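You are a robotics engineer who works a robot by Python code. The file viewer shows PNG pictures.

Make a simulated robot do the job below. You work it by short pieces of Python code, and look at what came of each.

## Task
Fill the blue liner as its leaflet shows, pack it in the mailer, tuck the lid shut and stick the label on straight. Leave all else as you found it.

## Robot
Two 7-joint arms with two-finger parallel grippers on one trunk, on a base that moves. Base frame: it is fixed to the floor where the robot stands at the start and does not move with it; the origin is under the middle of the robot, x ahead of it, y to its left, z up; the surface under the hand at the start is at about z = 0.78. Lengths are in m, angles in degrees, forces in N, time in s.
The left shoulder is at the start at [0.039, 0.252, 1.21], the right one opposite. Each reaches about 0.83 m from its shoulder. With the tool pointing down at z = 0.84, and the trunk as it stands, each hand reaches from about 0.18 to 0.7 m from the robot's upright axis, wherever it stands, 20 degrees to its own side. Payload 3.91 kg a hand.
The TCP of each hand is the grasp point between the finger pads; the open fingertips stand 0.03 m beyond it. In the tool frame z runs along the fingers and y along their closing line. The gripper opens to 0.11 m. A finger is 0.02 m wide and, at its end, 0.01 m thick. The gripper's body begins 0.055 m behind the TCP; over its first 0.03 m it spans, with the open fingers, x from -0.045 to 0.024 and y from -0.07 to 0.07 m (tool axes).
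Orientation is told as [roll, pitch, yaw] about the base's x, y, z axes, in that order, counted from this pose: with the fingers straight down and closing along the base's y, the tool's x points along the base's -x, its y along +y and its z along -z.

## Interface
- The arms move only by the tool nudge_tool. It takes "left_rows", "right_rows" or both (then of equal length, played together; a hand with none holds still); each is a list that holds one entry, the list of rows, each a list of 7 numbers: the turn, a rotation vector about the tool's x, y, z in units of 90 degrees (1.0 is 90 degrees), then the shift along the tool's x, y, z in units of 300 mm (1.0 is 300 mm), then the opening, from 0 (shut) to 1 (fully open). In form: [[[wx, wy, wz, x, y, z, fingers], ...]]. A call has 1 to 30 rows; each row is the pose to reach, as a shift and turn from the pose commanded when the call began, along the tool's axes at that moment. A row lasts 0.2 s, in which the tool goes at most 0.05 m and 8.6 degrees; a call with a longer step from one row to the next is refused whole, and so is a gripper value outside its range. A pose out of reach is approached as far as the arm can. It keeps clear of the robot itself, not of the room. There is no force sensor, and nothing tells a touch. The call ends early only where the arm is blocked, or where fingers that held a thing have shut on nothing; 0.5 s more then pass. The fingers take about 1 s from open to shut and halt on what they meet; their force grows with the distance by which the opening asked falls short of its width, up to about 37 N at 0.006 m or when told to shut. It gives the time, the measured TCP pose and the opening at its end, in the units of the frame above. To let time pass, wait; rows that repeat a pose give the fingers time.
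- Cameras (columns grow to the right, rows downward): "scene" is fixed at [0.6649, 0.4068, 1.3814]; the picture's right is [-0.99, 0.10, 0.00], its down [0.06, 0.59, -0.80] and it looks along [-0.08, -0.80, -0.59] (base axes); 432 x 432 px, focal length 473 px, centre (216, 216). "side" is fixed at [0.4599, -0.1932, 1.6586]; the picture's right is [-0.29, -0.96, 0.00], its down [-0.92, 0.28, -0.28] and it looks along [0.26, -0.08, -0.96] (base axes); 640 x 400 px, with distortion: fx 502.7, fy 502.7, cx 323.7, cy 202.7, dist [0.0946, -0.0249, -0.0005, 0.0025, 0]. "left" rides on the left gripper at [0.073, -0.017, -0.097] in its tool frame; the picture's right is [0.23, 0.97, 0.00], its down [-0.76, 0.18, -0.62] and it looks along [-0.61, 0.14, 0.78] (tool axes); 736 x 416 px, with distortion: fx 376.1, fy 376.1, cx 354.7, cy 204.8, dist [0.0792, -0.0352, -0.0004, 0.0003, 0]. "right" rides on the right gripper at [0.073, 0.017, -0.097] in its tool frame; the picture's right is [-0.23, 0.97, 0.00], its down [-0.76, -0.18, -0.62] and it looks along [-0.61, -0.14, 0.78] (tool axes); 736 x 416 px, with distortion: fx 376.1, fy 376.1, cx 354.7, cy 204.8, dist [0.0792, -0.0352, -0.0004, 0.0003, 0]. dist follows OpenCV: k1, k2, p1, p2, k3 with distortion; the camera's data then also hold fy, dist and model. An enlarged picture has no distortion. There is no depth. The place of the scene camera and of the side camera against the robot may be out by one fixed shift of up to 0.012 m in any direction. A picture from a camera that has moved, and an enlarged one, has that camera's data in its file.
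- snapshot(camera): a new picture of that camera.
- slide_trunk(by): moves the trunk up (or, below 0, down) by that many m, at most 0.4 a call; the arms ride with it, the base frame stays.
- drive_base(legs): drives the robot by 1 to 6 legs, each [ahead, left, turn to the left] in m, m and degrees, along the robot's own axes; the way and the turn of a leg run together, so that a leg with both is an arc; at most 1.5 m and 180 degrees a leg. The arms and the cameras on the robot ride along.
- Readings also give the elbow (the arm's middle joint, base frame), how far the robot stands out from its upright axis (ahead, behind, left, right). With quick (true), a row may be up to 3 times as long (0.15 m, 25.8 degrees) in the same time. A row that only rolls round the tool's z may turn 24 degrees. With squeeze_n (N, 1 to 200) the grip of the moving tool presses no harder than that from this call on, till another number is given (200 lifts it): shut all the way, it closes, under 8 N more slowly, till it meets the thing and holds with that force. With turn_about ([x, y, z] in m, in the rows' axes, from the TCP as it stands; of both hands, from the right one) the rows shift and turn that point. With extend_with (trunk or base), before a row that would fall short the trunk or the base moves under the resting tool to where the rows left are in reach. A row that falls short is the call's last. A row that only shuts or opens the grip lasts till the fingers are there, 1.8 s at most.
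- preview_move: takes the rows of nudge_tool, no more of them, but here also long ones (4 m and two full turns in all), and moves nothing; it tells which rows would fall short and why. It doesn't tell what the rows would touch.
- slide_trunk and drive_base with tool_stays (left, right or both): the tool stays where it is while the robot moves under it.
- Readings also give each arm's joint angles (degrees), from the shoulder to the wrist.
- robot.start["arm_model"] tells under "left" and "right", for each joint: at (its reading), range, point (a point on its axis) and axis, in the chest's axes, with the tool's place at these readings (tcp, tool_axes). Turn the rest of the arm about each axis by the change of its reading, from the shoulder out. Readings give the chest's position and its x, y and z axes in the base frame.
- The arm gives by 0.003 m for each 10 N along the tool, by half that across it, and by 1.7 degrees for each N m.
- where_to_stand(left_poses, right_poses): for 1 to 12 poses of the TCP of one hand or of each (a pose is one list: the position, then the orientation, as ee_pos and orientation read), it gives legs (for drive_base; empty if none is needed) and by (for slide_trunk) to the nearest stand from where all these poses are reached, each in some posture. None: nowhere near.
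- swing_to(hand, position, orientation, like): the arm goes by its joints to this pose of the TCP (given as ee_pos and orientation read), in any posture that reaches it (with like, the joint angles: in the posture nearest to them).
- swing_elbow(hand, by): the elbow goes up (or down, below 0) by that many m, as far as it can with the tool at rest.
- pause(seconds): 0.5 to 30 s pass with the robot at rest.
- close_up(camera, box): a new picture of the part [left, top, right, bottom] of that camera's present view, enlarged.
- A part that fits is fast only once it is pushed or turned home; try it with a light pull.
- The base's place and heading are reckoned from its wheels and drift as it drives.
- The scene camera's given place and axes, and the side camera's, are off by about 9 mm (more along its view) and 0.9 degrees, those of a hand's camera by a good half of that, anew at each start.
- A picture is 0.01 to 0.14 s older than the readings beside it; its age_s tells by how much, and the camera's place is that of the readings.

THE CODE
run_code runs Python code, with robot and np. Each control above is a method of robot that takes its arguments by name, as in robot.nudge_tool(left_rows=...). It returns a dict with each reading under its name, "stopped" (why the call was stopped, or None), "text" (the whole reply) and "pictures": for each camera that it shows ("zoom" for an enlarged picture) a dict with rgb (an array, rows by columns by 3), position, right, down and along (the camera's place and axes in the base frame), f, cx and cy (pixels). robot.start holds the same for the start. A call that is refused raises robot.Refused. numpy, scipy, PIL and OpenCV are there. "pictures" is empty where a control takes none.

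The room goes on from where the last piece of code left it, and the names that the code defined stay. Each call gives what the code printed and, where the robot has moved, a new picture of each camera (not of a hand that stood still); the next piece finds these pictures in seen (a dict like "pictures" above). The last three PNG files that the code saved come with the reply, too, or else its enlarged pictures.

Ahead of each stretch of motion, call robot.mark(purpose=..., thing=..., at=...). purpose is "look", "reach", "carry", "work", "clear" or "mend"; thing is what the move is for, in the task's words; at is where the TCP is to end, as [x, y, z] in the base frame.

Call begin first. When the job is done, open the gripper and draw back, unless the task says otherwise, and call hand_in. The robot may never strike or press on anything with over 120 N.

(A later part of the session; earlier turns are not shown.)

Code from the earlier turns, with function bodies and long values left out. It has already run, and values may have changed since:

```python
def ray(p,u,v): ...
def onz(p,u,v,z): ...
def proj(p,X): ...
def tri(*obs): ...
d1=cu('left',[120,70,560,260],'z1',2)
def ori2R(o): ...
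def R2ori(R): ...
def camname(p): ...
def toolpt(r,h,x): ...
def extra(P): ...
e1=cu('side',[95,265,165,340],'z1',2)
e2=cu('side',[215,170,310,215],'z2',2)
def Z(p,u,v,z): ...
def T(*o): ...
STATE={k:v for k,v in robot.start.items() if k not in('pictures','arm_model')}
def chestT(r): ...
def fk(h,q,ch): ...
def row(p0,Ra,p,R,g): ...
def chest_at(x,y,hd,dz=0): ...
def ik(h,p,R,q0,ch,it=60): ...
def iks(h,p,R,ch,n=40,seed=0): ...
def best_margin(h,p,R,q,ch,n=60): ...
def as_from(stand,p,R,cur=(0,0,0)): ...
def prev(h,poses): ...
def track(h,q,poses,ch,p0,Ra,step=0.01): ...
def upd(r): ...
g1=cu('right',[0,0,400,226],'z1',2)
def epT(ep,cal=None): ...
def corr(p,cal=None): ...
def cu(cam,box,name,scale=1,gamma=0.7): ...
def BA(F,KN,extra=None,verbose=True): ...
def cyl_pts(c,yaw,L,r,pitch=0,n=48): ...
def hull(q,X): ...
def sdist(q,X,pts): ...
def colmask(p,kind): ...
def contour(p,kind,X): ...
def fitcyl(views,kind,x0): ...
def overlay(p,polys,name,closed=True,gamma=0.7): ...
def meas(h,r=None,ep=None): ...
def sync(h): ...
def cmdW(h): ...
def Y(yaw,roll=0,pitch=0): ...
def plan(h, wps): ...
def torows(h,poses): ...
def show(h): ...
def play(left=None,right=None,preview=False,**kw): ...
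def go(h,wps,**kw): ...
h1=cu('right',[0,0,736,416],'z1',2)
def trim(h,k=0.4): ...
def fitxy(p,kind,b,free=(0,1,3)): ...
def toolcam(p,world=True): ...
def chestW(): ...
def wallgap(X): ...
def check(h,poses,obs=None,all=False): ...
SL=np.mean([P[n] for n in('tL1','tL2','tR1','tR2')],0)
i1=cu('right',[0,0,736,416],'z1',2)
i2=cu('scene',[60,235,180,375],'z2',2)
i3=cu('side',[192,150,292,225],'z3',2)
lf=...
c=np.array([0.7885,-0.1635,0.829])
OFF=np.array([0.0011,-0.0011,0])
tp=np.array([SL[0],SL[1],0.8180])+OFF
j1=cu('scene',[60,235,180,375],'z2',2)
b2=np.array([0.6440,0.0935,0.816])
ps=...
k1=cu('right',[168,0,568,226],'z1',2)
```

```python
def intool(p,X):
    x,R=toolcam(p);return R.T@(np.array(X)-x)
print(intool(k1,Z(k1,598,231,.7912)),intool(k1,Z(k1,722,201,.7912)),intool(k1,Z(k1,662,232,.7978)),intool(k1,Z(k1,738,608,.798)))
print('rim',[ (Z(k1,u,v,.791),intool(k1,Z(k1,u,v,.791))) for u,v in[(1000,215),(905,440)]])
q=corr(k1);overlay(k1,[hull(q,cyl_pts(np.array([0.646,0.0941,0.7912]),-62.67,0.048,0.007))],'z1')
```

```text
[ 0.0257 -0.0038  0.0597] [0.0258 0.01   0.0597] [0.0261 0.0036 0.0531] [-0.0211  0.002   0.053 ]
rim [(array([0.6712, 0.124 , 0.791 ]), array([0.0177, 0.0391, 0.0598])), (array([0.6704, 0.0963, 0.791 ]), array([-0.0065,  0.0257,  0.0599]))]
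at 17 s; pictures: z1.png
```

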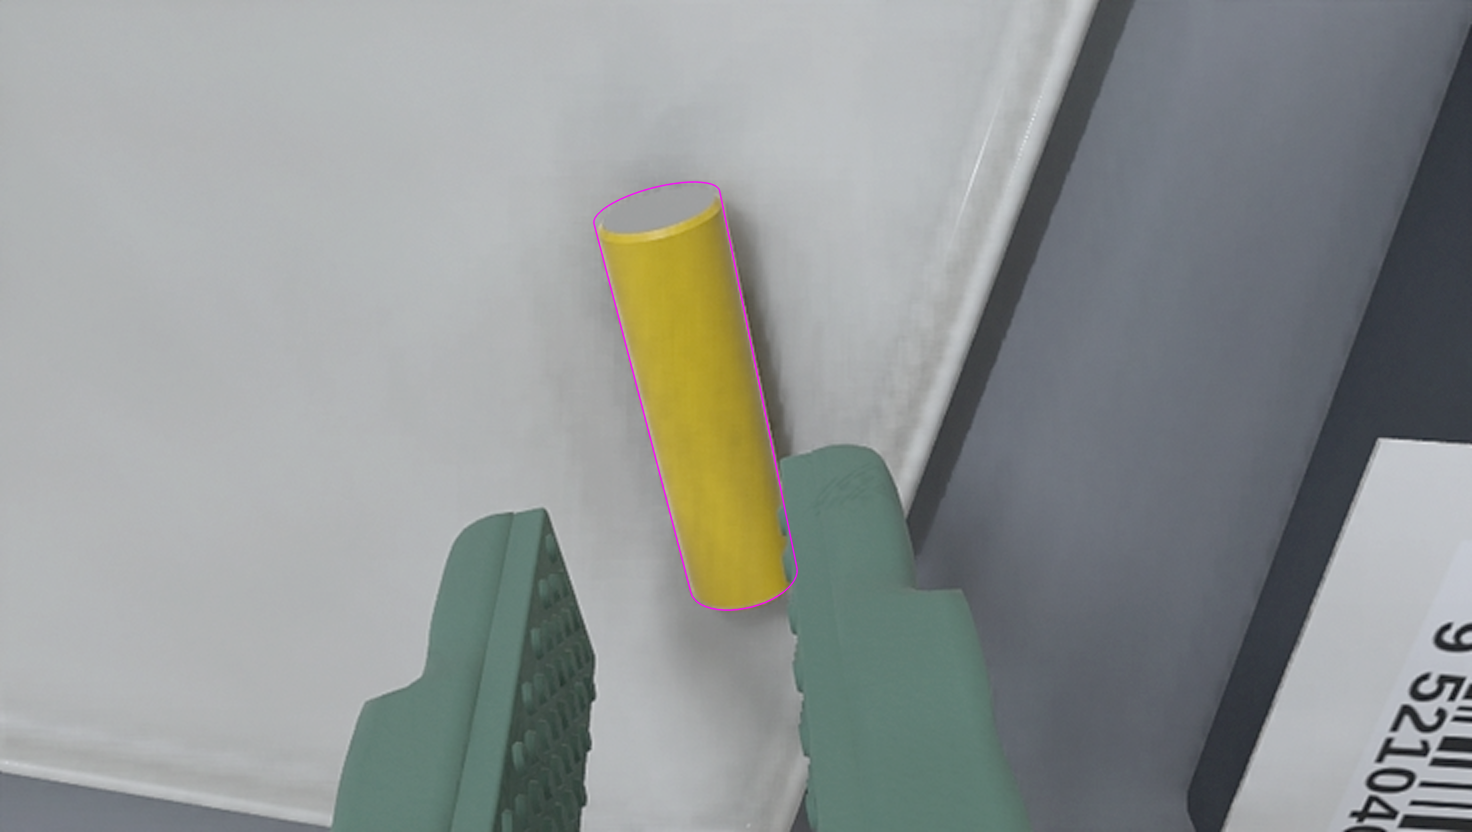

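```python
c,R=cmdW('right')
go('right',[(2,c+R@[0.0015,0.0023,0.016],None,None),(3,c+R@[0.0015,0.0023,0.035],None,None),(1,None,None,0.0)],squeeze_n=12)
k4=cu('right',[168,40,568,266],'z1',2)
print(toolcam(k4)[0])
```

```text
right at [0.6466 0.0927 0.8147] [ -0.   -0.  -62.4] err mm [ 1.3 -3.2 -1.3] deg [-0.   0.   0.1] grip 0.0133 elbow [0.5856, -0.0752, 1.2528] q [-56.3, 134.7, 24.0, 93.9, -76.2, 35.9, -38.5]
[0.6469 0.0919 0.8145]
at 20 s; pictures: scene, right, side, z1.png
```

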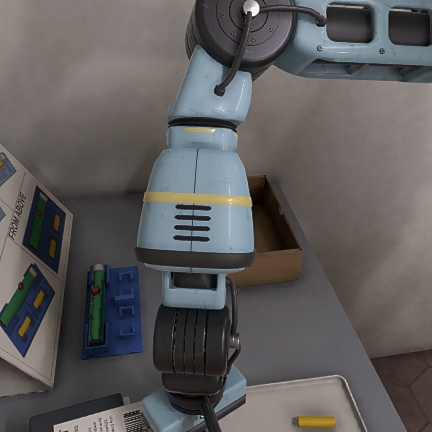

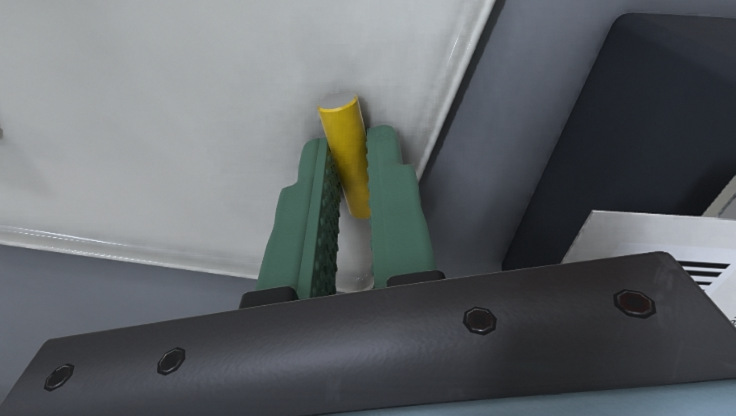

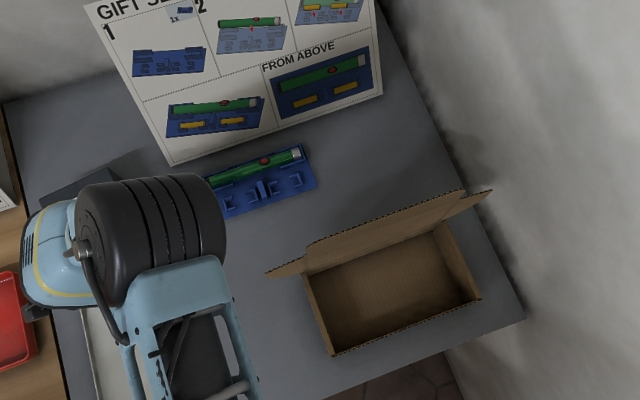

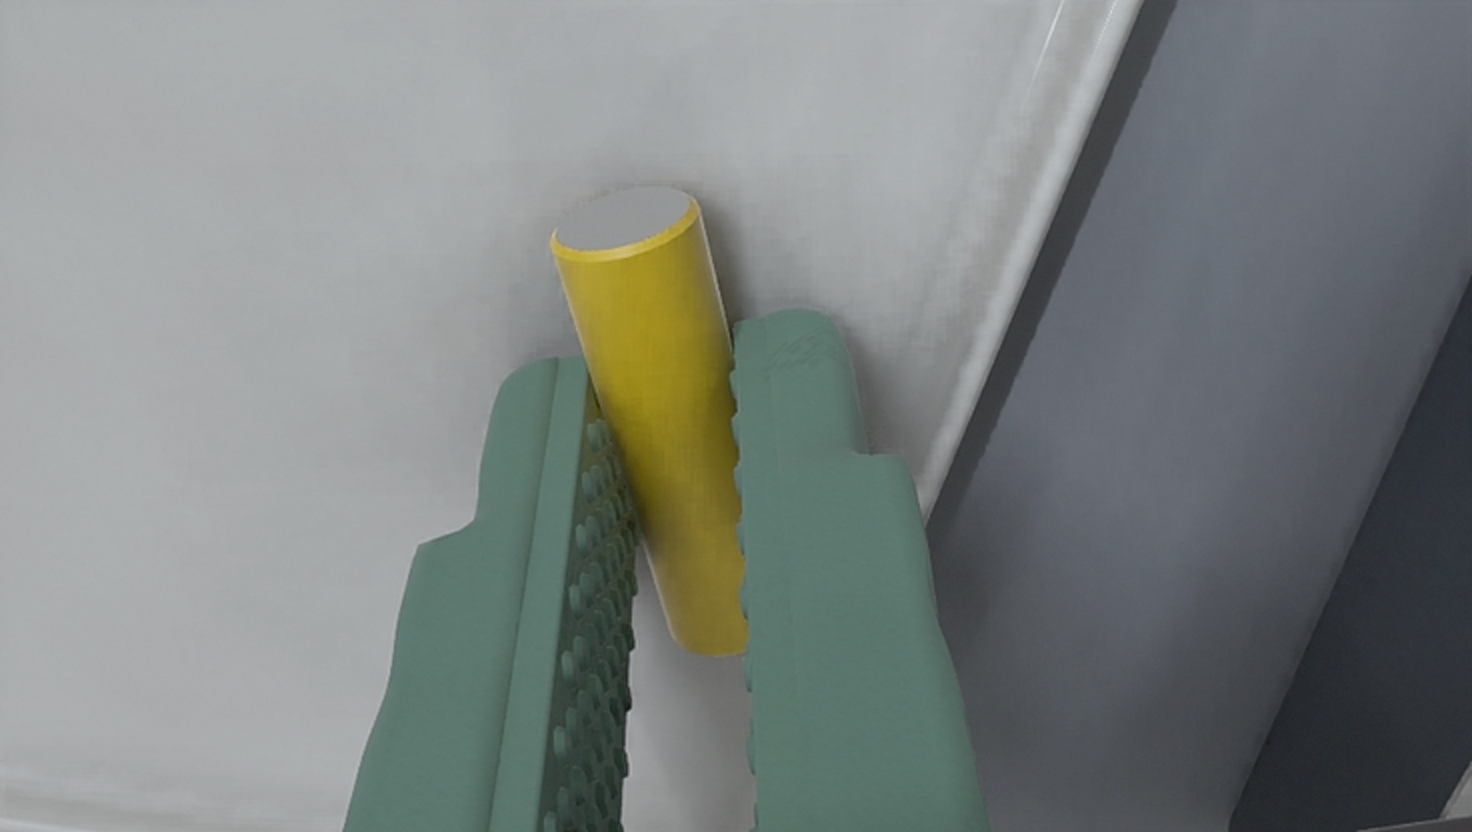

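```python
def ontool(p,u,v,ax,val):
    x,R=toolcam(p);o,d=ray(corr(p),u,v);o=R.T@(o-x);d=R.T@d;return o+d*(val-o[ax])/d[ax]
print(ontool(k4,550,243,2,.025),ontool(k4,700,206,2,.025),ontool(k4,628,246,2,.0185),ontool(k4,722,656,2,.018))
PR=np.mean([lf[k] for k in('R_in_far','R_in_near','R_out_far','R_out_near')],0)+[.0003,.0002,0]
PL=np.mean([lf[k] for k in('L_in_far','L_in_near','L_out_far','L_out_near')],0)+[0,.0002,0]
print(PR,PL)
c,R=cmdW('right');tp=np.array([PR[0],PR[1],0.8155])+OFF
ps=plan('right',[(3,c+[-0.002,-0.008,0.04],None,None),(5,[0.70,-0.06,0.885],Y(-76),None),(6,tp+[0,0,0.024],Y(-87.2),None)])
check('right',ps)
robot.mark(purpose='carry',thing='battery',at=list(map(float,tp)))
play(right=ps)
l1=cu('right',[168,0,568,226],'z1',2)
l2=cu('scene',[90,245,170,325],'z2',2)
l3=cu('side',[30,160,170,275],'z3',1)
print(toolcam(l1)[0],cmdW('right')[0])
```

```text
[ 0.0237 -0.0071  0.025 ] [0.0241 0.0071 0.025 ] [0.0246 0.0007 0.0185] [-0.0227 -0.001   0.018 ]
[ 0.7438 -0.2063  0.7934] [ 0.7396 -0.1226  0.7934]
min lid gap 0.037 wall gap 0.157 max err 0.0002 end q [-23.  94.   2.  77. -76.  53. -65.] elbow [ 0.5116 -0.2997  1.2094]
right at [ 0.7472 -0.2097  0.84  ] [ -0.3  -0.3 -87.2] err mm [ 2.3 -2.4  0.5] deg [-0.3  0.3 -0. ] grip 0.0133 elbow [0.5168, -0.295, 1.2037] q [-23.4, 92.9, 3.9, 76.4, -77.3, 54.7, -65.1]
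[ 0.7468 -0.2099  0.8403] [ 0.7449 -0.2074  0.8395]
at 23 s; pictures: scene, right, side, z1.png, z2.png, z3.png
```

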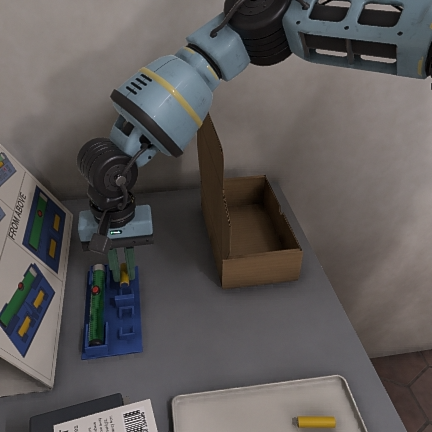

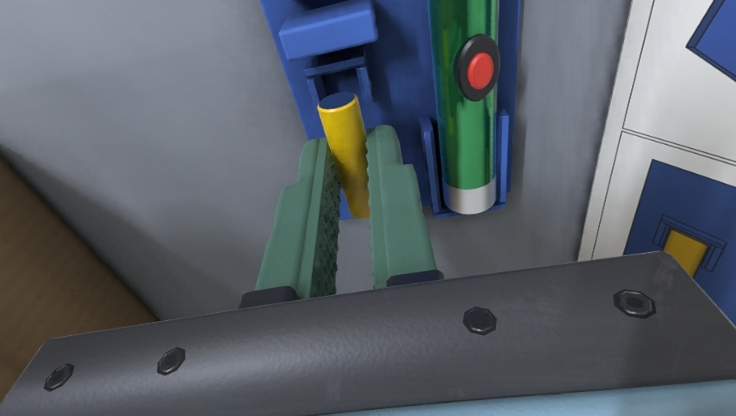

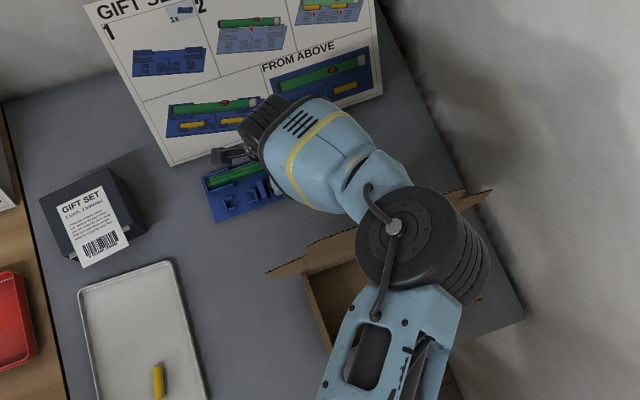

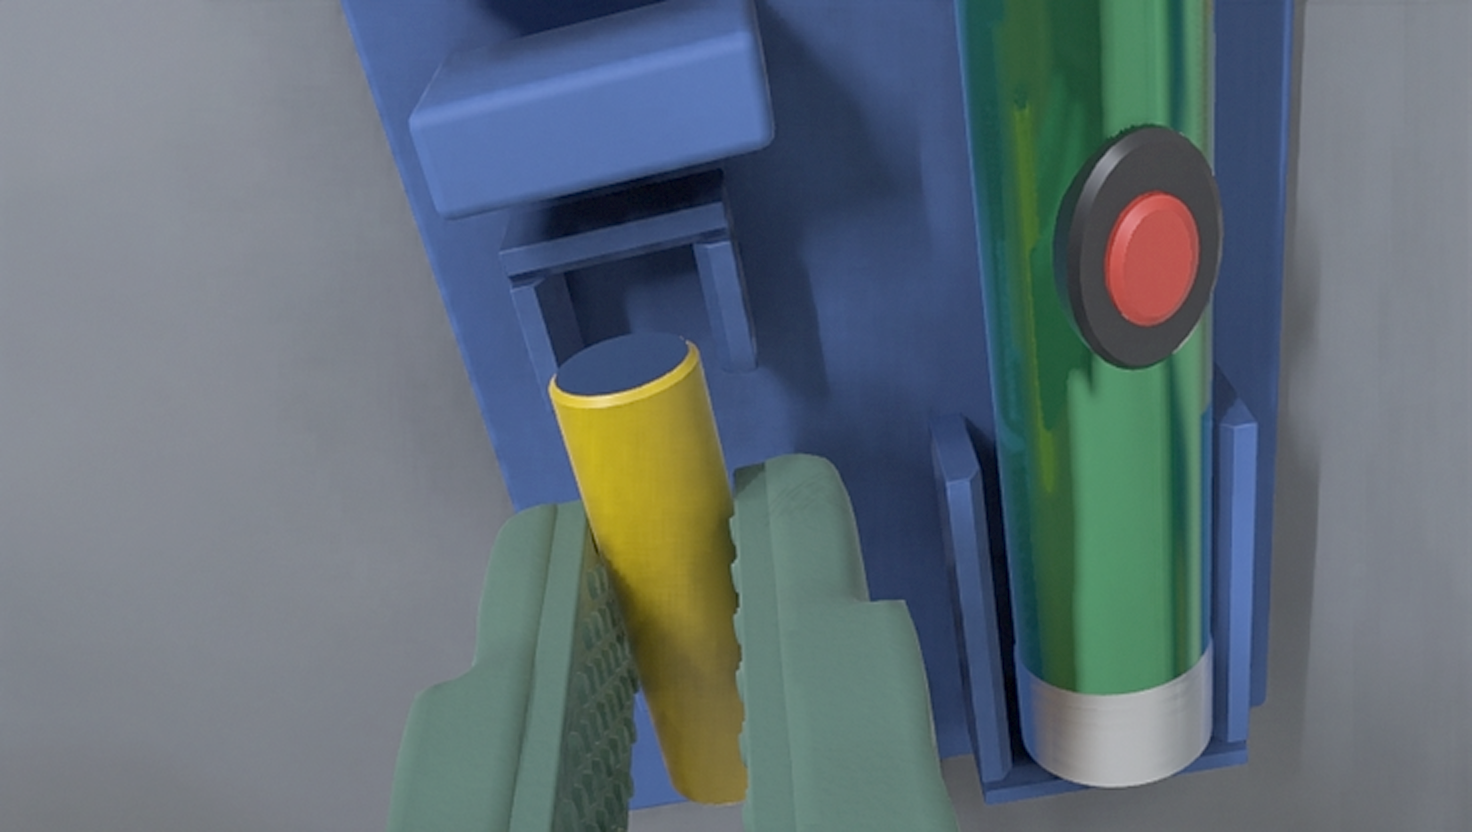

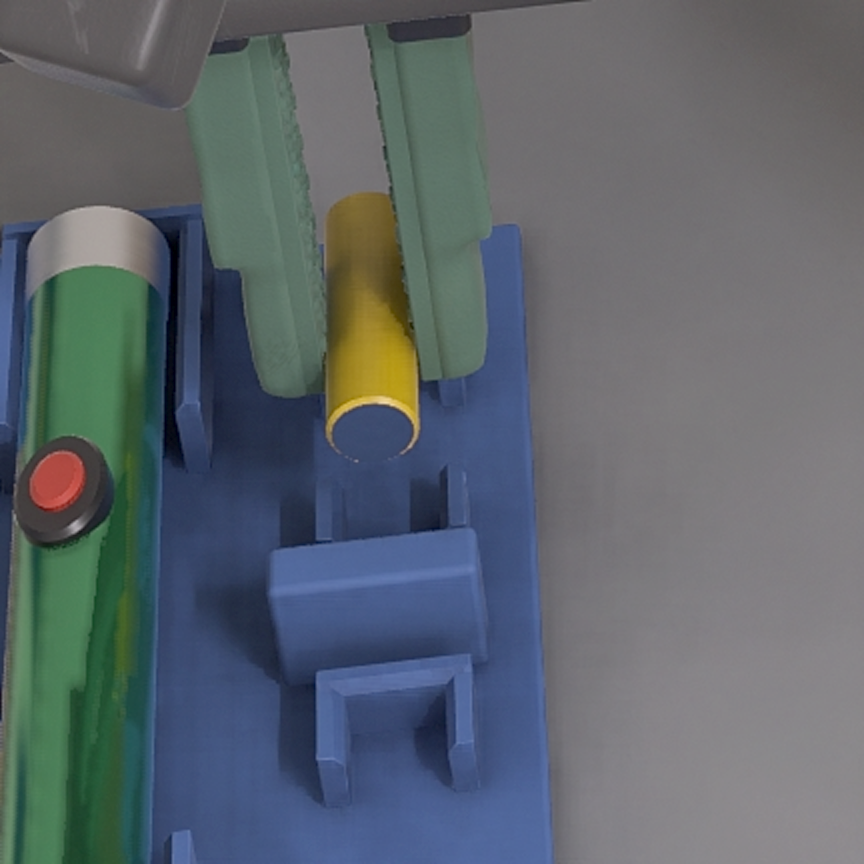

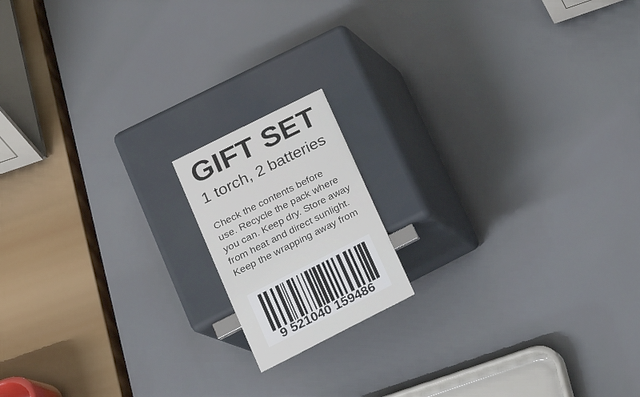

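```python
a=intool(l1,Z(l1,500,254,.7934));b=intool(l1,Z(l1,724,202,.7934));print(a,b,np.linalg.norm(a-b))
print('end by scene',Z(l2,372,432,.8147),Z(l2,372,432,.8157),'want',PR+0.0245*np.array([-0.049,0.999,0]))
check('right',plan('right',[(4,tp,None,None)]),all=True)
```

```text
[ 0.0296 -0.0123  0.0469] [0.0296 0.0108 0.0468] 0.023178924088602067
end by scene [ 0.743  -0.1814  0.8147] [ 0.7429 -0.1804  0.8157] want [ 0.7426 -0.1818  0.7934]
[-27.  94.   5.  77. -76.  52. -65.] 0.0 [ 0.51 -0.3   1.21] 0.035 0.16
[-34.  97.   7.  76. -71.  48. -66.] 0.0 [ 0.52 -0.29  1.21] 0.036 0.17
[-39.  99.   9.  75. -68.  46. -68.] 0.0 [ 0.53 -0.28  1.21] 0.036 0.177
[-41.  99.  10.  74. -66.  45. -68.] 0.0 [ 0.53 -0.28  1.21] 0.035 0.18
min lid gap 0.035 wall gap 0.16 max err 0.0001 end q [-41.  99.  10.  74. -66.  45. -68.] elbow [ 0.528  -0.2766  1.214 ]
at 23 s; pictures: none, as the robot has not moved
```

```python
c,R=cmdW('right');tp=c+R@[-0.0005,-0.0005,0.0243]
go('right',[(2,tp+[0,0,0.012],None,None),(3,tp,None,None)])
l4=cu('right',[168,0,568,226],'z1',1.5)
l5=cu('scene',[90,245,170,325],'z2',1.5)
```

```text
right at [ 0.7452 -0.2101  0.8169] [ -0.2  -0.3 -87.1] err mm [ 0.8 -2.2  1.7] deg [-0.3  0.2  0.1] grip 0.0133 elbow [0.5352, -0.2656, 1.2163] q [-41.8, 99.6, 10.3, 73.6, -65.4, 45.2, -69.2]
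at 24 s; pictures: scene, right, side, z1.png, z2.png
```

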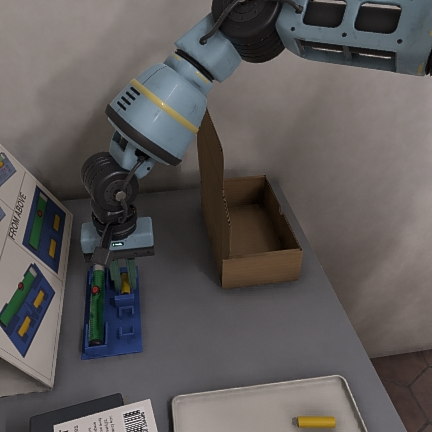

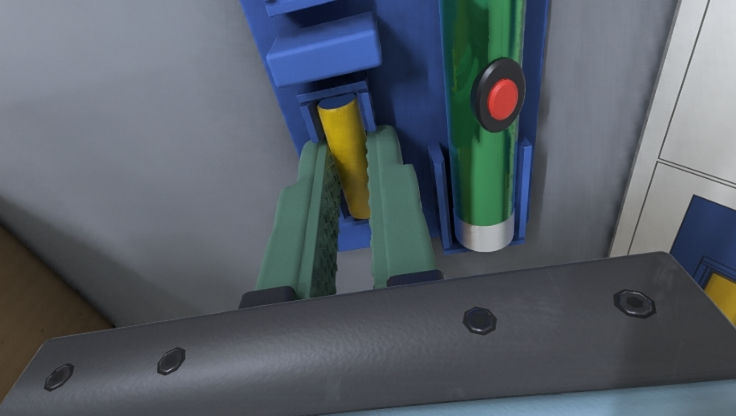

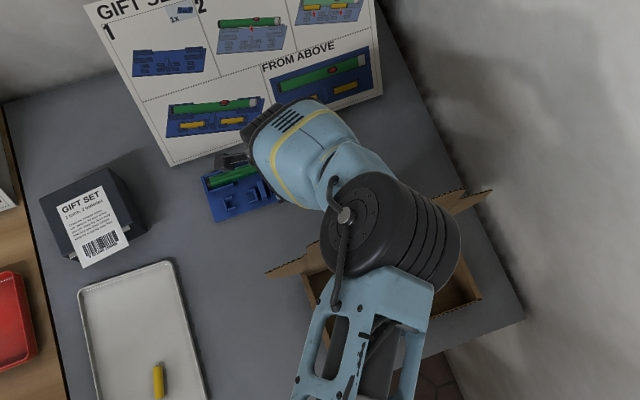

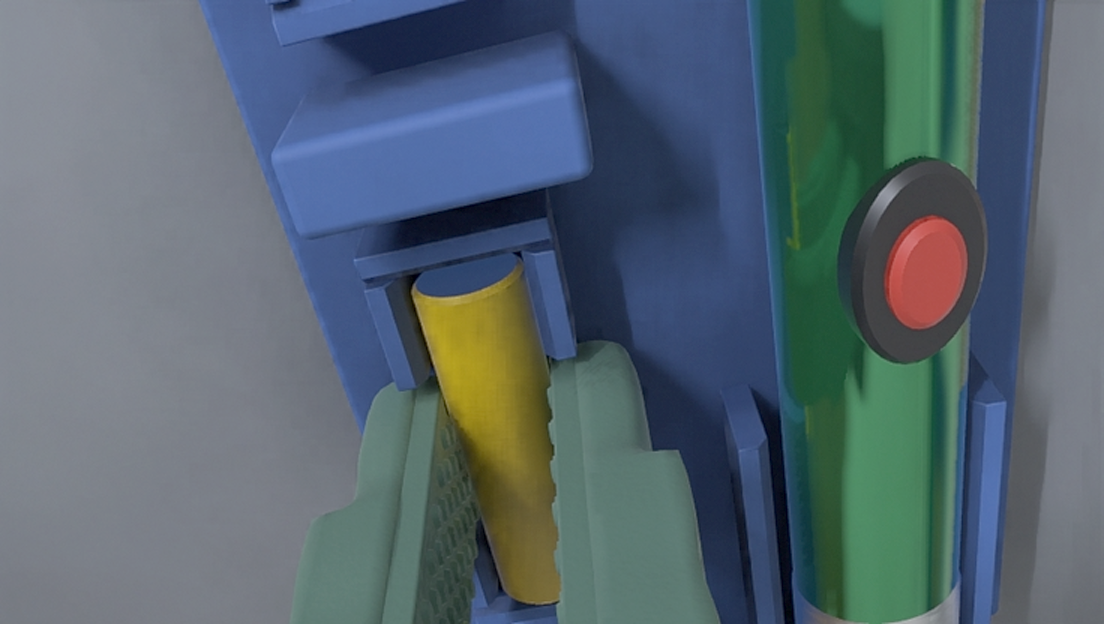

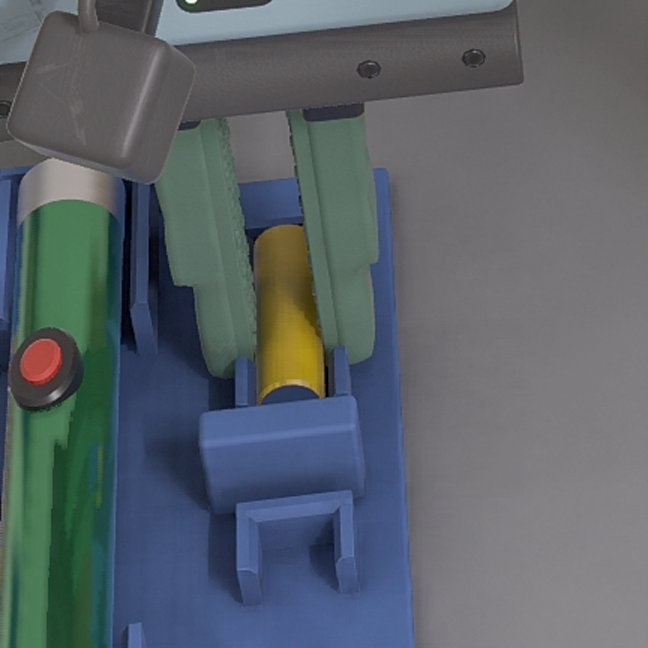

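```python
OFFB=tp-np.array([PR[0],PR[1],0]);print(OFFB)
b1=np.array([0.4872,0.0785,0.816])
robot.mark(purpose='clear',thing='battery',at=[float(tp[0]),float(tp[1]),0.86])
go('right',[(1,None,None,0.020)])
ps=plan('right',[(3,tp+[0,0.002,0.042],None,0.020),(5,[0.675,-0.04,0.895],Y(-62),0.024),(9,b1+[0,0,0.035],Y(-7),0.027)])
check('right',ps)
robot.mark(purpose='reach',thing='battery',at=list(map(float,b1)))
play(right=ps)
m1=cu('right',[168,0,568,226],'z1',2)
f_=fitxy(m1,'y',[0.4865,0.0769,0.7908,-7,0.048,0.0068])
print(toolcam(m1)[0],cmdW('right')[0],f_,intool(m1,[f_[0][0],f_[0][1],.7908]))
m2=cu('scene',[60,235,180,375],'z2',2)
```

```text
[ 0.0006 -0.0016  0.8152]
right at [ 0.7452 -0.2101  0.8169] [ -0.2  -0.2 -87.1] err mm [ 0.8 -2.2  1.7] deg [-0.2  0.2  0.1] grip 0.0203 elbow [0.5352, -0.2656, 1.2163] q [-41.8, 99.6, 10.3, 73.6, -65.4, 45.2, -69.2]
min lid gap 0.036 wall gap 0.155 max err 0.0002 end q [ -46.  137.   19.  128. -112.   38.  -45.] elbow [ 0.5761 -0.0796  1.2908]
right at [0.4875 0.075  0.8494] [-0.3 -0.2 -7. ] err mm [ 0.3 -3.5 -1.6] deg [-0.3 -0.1 -0. ] grip 0.0263 elbow [0.5845, -0.1064, 1.2651] q [-49.7, 129.9, 25.1, 129.0, -112.2, 45.2, -48.6]
[0.4865 0.0732 0.8499] [0.4872 0.0785 0.851 ] (array([ 0.4858,  0.0754, -7.0291]), np.float64(0.17224519814237804)) [0.001  0.0024 0.0591]
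at 29 s; pictures: scene, right, side, z1.png, z2.png
```

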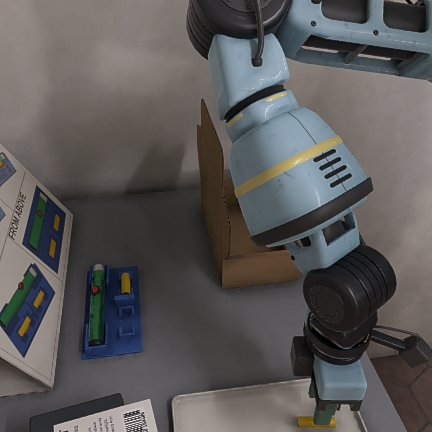

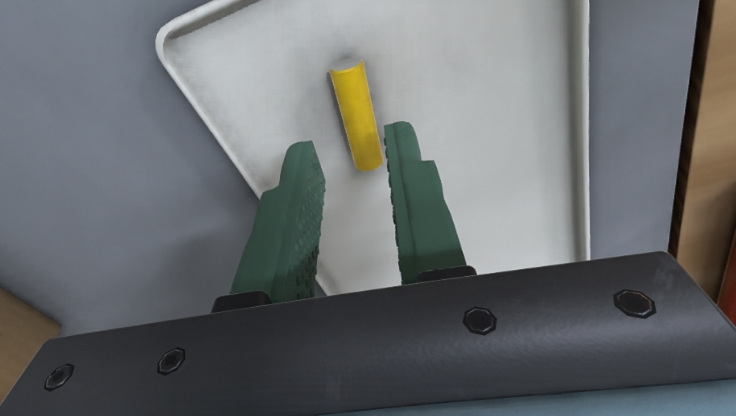

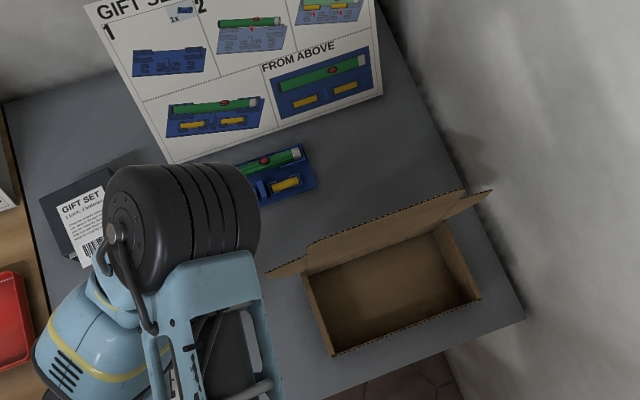

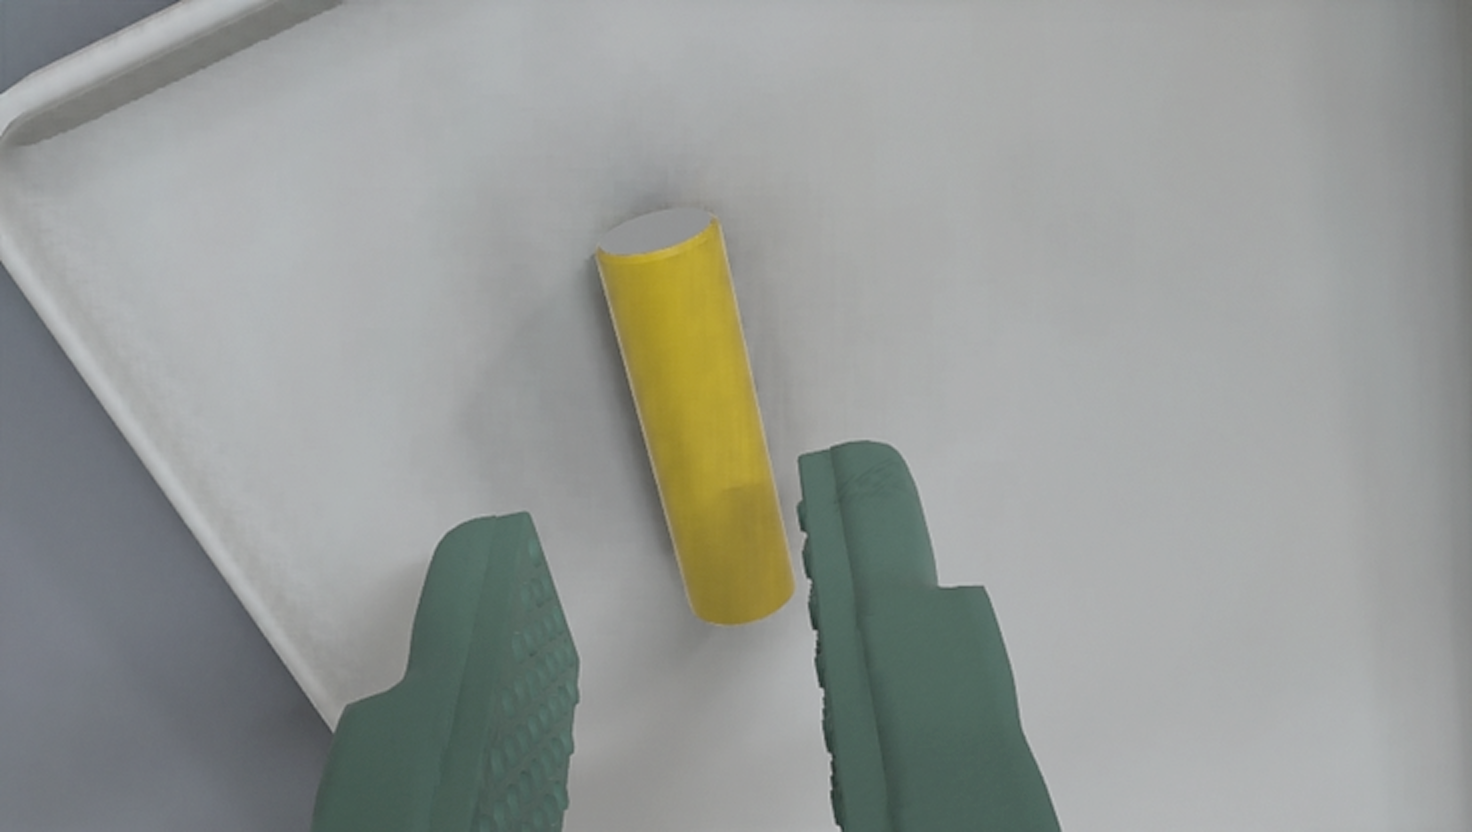

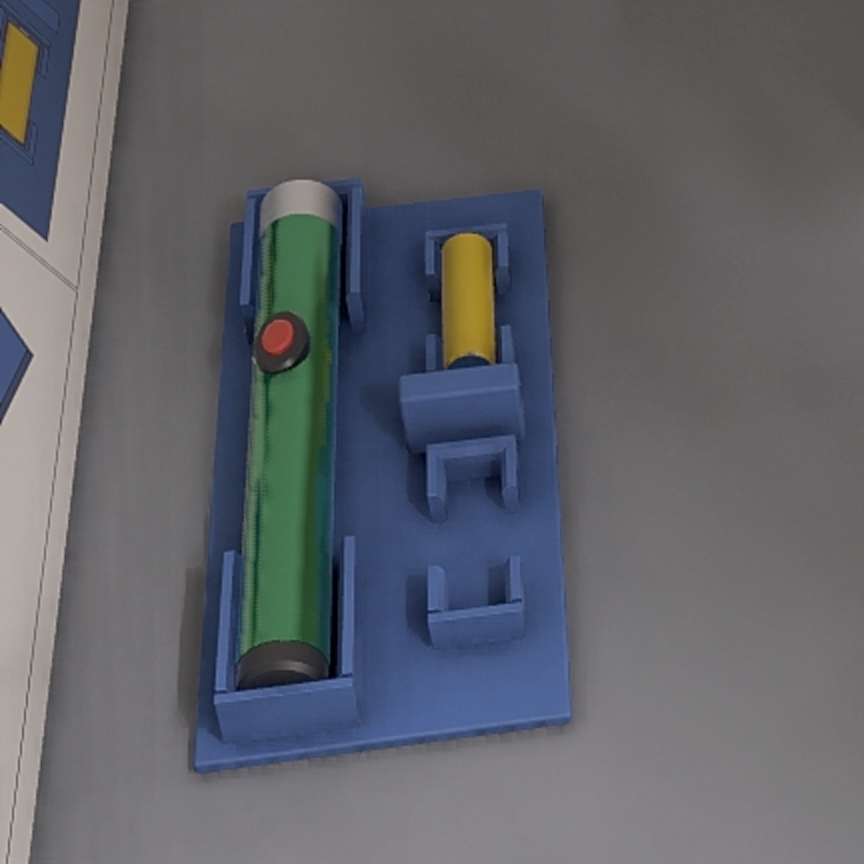

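```python
c,R=cmdW('right')
go('right',[(2,c+R@[-0.0006,0.0026,0.016],None,None),(3,c+R@[-0.0006,0.0026,0.0347],None,None),(1,None,None,0.0)],squeeze_n=12)
assert 0.011<STATE['right_grip_width']<0.016
c,R=cmdW('right');tp=np.array([PL[0],PL[1],0])+OFFB+[0,0.0008,0]
ps=plan('right',[(3,c+[0.01,-0.003,0.04],Y(-12),None),(6,[0.655,-0.005,0.89],Y(-52),None),(7,tp+[0,0,0.024],Y(-87.2),None)])
check('right',ps)
robot.mark(purpose='carry',thing='battery',at=list(map(float,tp)))
play(right=ps)
n1=cu('right',[168,0,568,226],'z1',2)
n2=cu('scene',[90,275,170,355],'z2',1.5)
print(toolcam(n1)[0],cmdW('right')[0])
```

```text
right at [0.4889 0.0778 0.8147] [-0.2 -0.2 -7. ] err mm [ 0.8 -3.2 -1.6] deg [-0.2 -0.2 -0. ] grip 0.0132 elbow [0.591, -0.0857, 1.2428] q [-56.7, 132.2, 26.5, 124.4, -116.3, 42.5, -46.0]
min lid gap 0.053 wall gap 0.197 max err 0.0001 end q [-42. 103.  18.  83. -75.  49. -52.] elbow [ 0.5422 -0.256   1.2255]
right at [ 0.7406 -0.1274  0.8372] [ -0.1  -0.3 -86.9] err mm [ 0.4 -3.9 -2. ] deg [-0.3  0.1  0.3] grip 0.0132 elbow [0.546, -0.2445, 1.2282] q [-44.0, 103.9, 18.7, 82.0, -73.9, 48.2, -53.1]
[ 0.7406 -0.127   0.838 ] [ 0.7402 -0.1235  0.8392]
at 35 s; pictures: scene, right, side, z1.png, z2.png
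```

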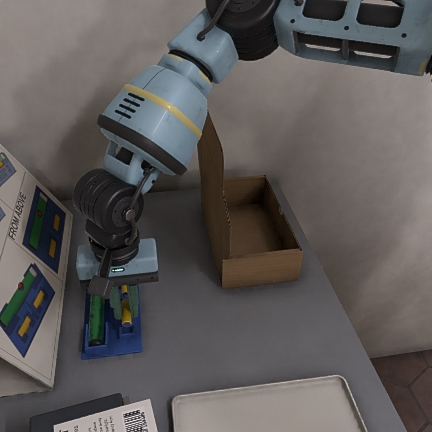

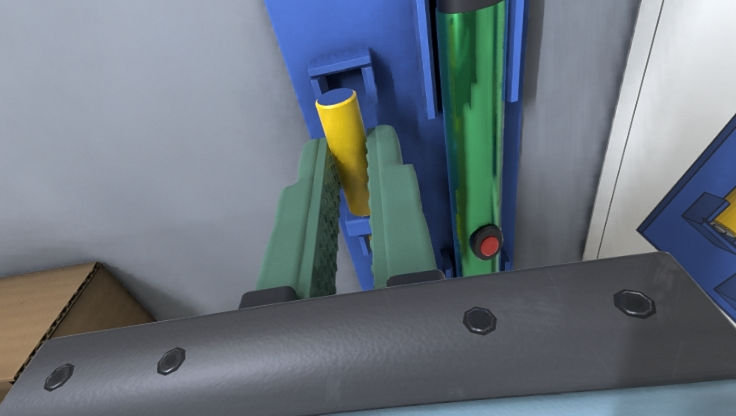

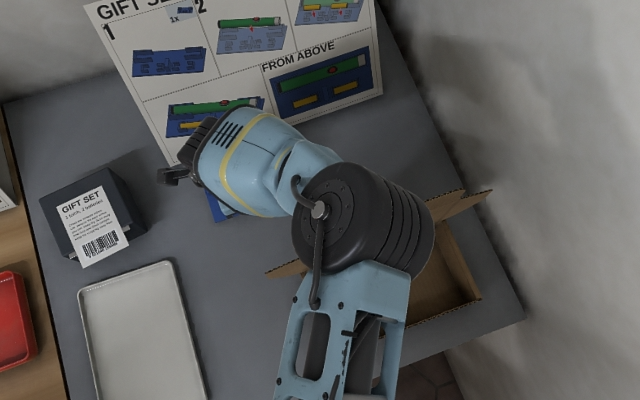

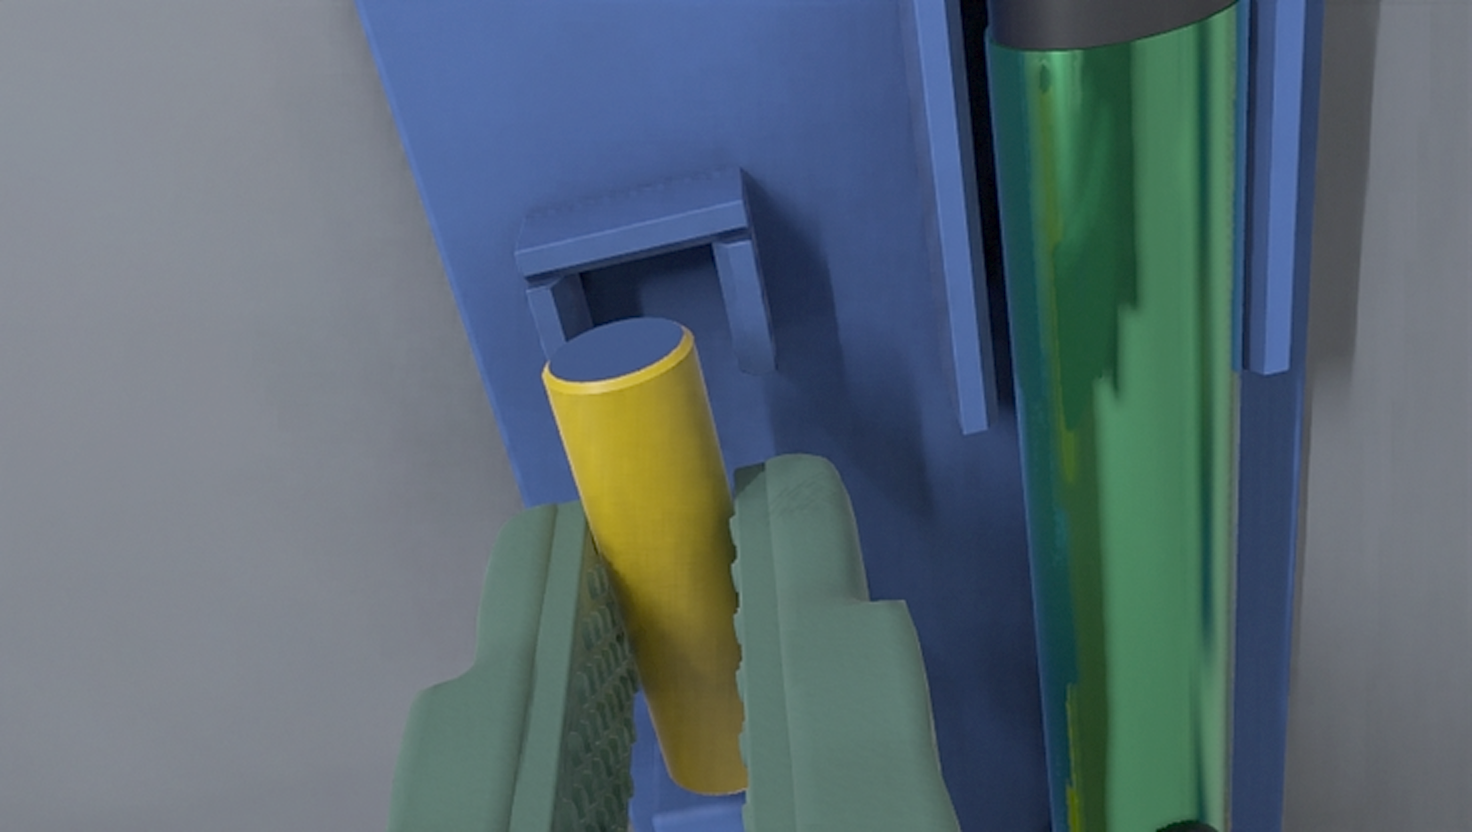

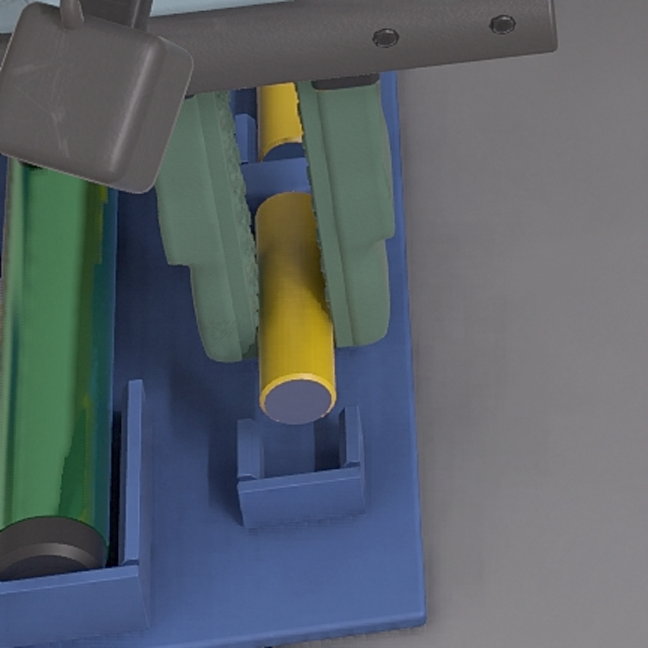

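```python
c,R=cmdW('right');tp=c+R@[-0.0014,0.0012,0.0238]
go('right',[(2,tp+[0,0,0.013],None,None),(3,tp,None,None)])
n4=cu('right',[168,0,568,226],'z1',1.5)
n5=cu('scene',[90,275,170,355],'z2',1.5)
```

```text
right at [ 0.745  -0.1267  0.8151] [ -0.   -0.3 -86.9] err mm [ 3.5 -1.9 -0.3] deg [-0.3 -0.   0.3] grip 0.0132 elbow [0.557, -0.2231, 1.2201] q [-52.0, 107.1, 20.9, 78.5, -68.9, 43.6, -55.8]
at 36 s; pictures: scene, right, side, z1.png, z2.png
```

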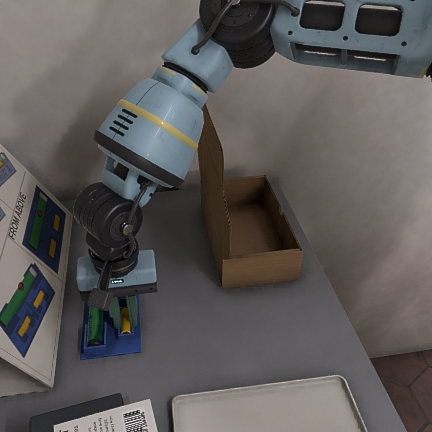

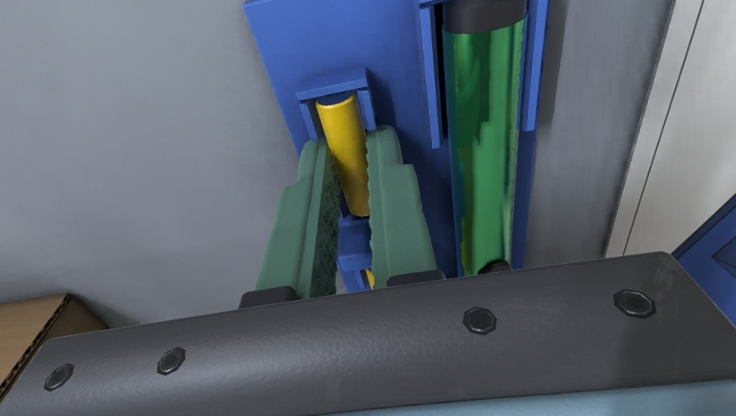

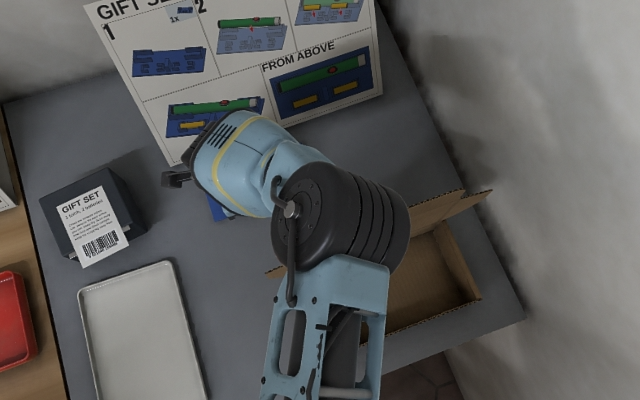

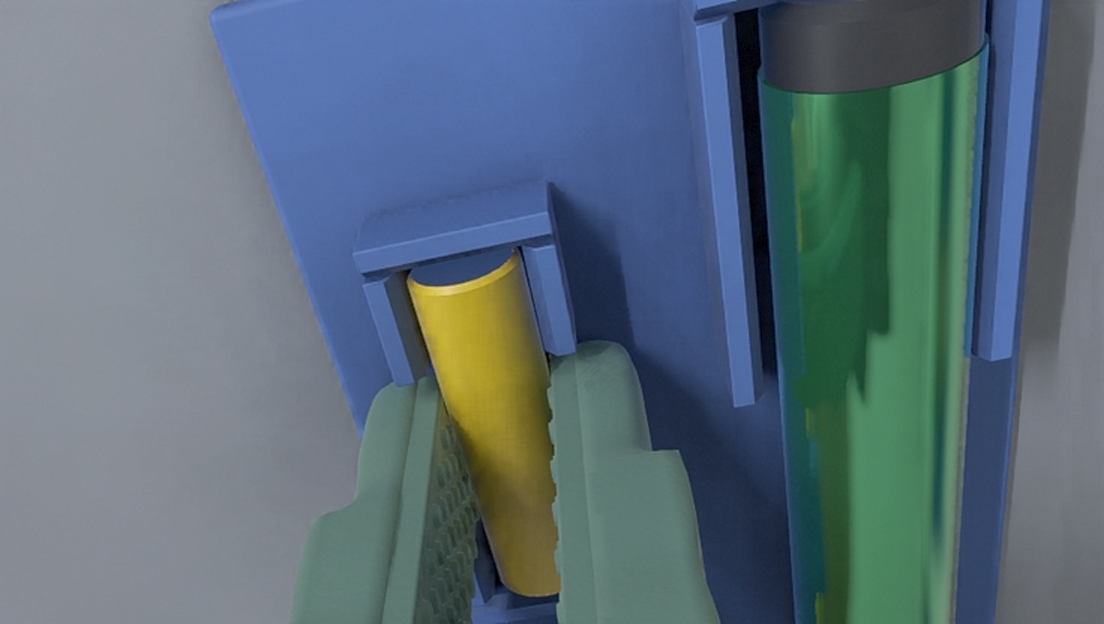

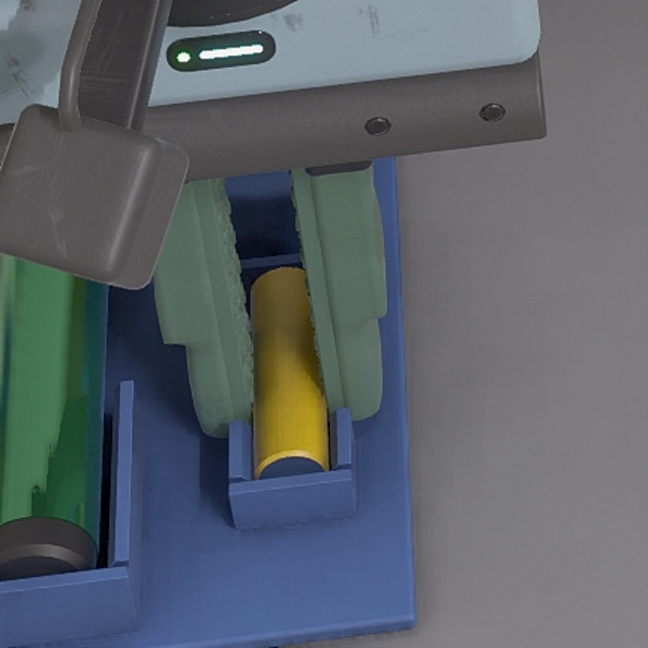

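```python
c,R=cmdW('right')
post=c+R@[-0.0415,0.0016,-0.003]
robot.mark(purpose='clear',thing='battery',at=list(map(float,c+[0,0,.028])))
go('right',[(1,None,None,0.020)])
robot.mark(purpose='reach',thing='blue liner',at=list(map(float,post)))
go('right',[(3,c+R@[-0.002,0,-0.024],None,0.024),(4,post+[0,0,0.023],None,0.040)])
o1=cu('right',[168,0,568,226],'z1',2)
o2=cu('scene',[70,250,180,370],'z2',2)
q=corr(o1);x,R=toolcam(o1)
zz=x[2]-0.8045
overlay(o1,[proj(q,x+np.array([[.005,.016,zz],[.005,-.016,zz],[-.005,-.016,zz],[-.005,.016,zz]])@R.T)],'z1');print(zz)
```

```text
right at [ 0.7434 -0.1255  0.8142] [ -0.   -0.3 -86.9] err mm [ 1.9 -0.7 -1.2] deg [-0.3 -0.   0.3] grip 0.02 elbow [0.557, -0.2231, 1.2201] q [-52.1, 107.2, 20.9, 78.5, -68.9, 43.4, -55.8]
right at [ 0.7475 -0.1687  0.8402] [ -0.4  -0.1 -86.9] err mm [ 2.4 -2.5 -1.2] deg [-0.1  0.4  0.3] grip 0.0385 elbow [0.5336, -0.2676, 1.2188] q [-40.1, 98.8, 17.0, 78.4, -74.0, 51.3, -60.4]
0.03478150916034706
at 38 s; pictures: scene, right, side, z2.png, z1.png
```

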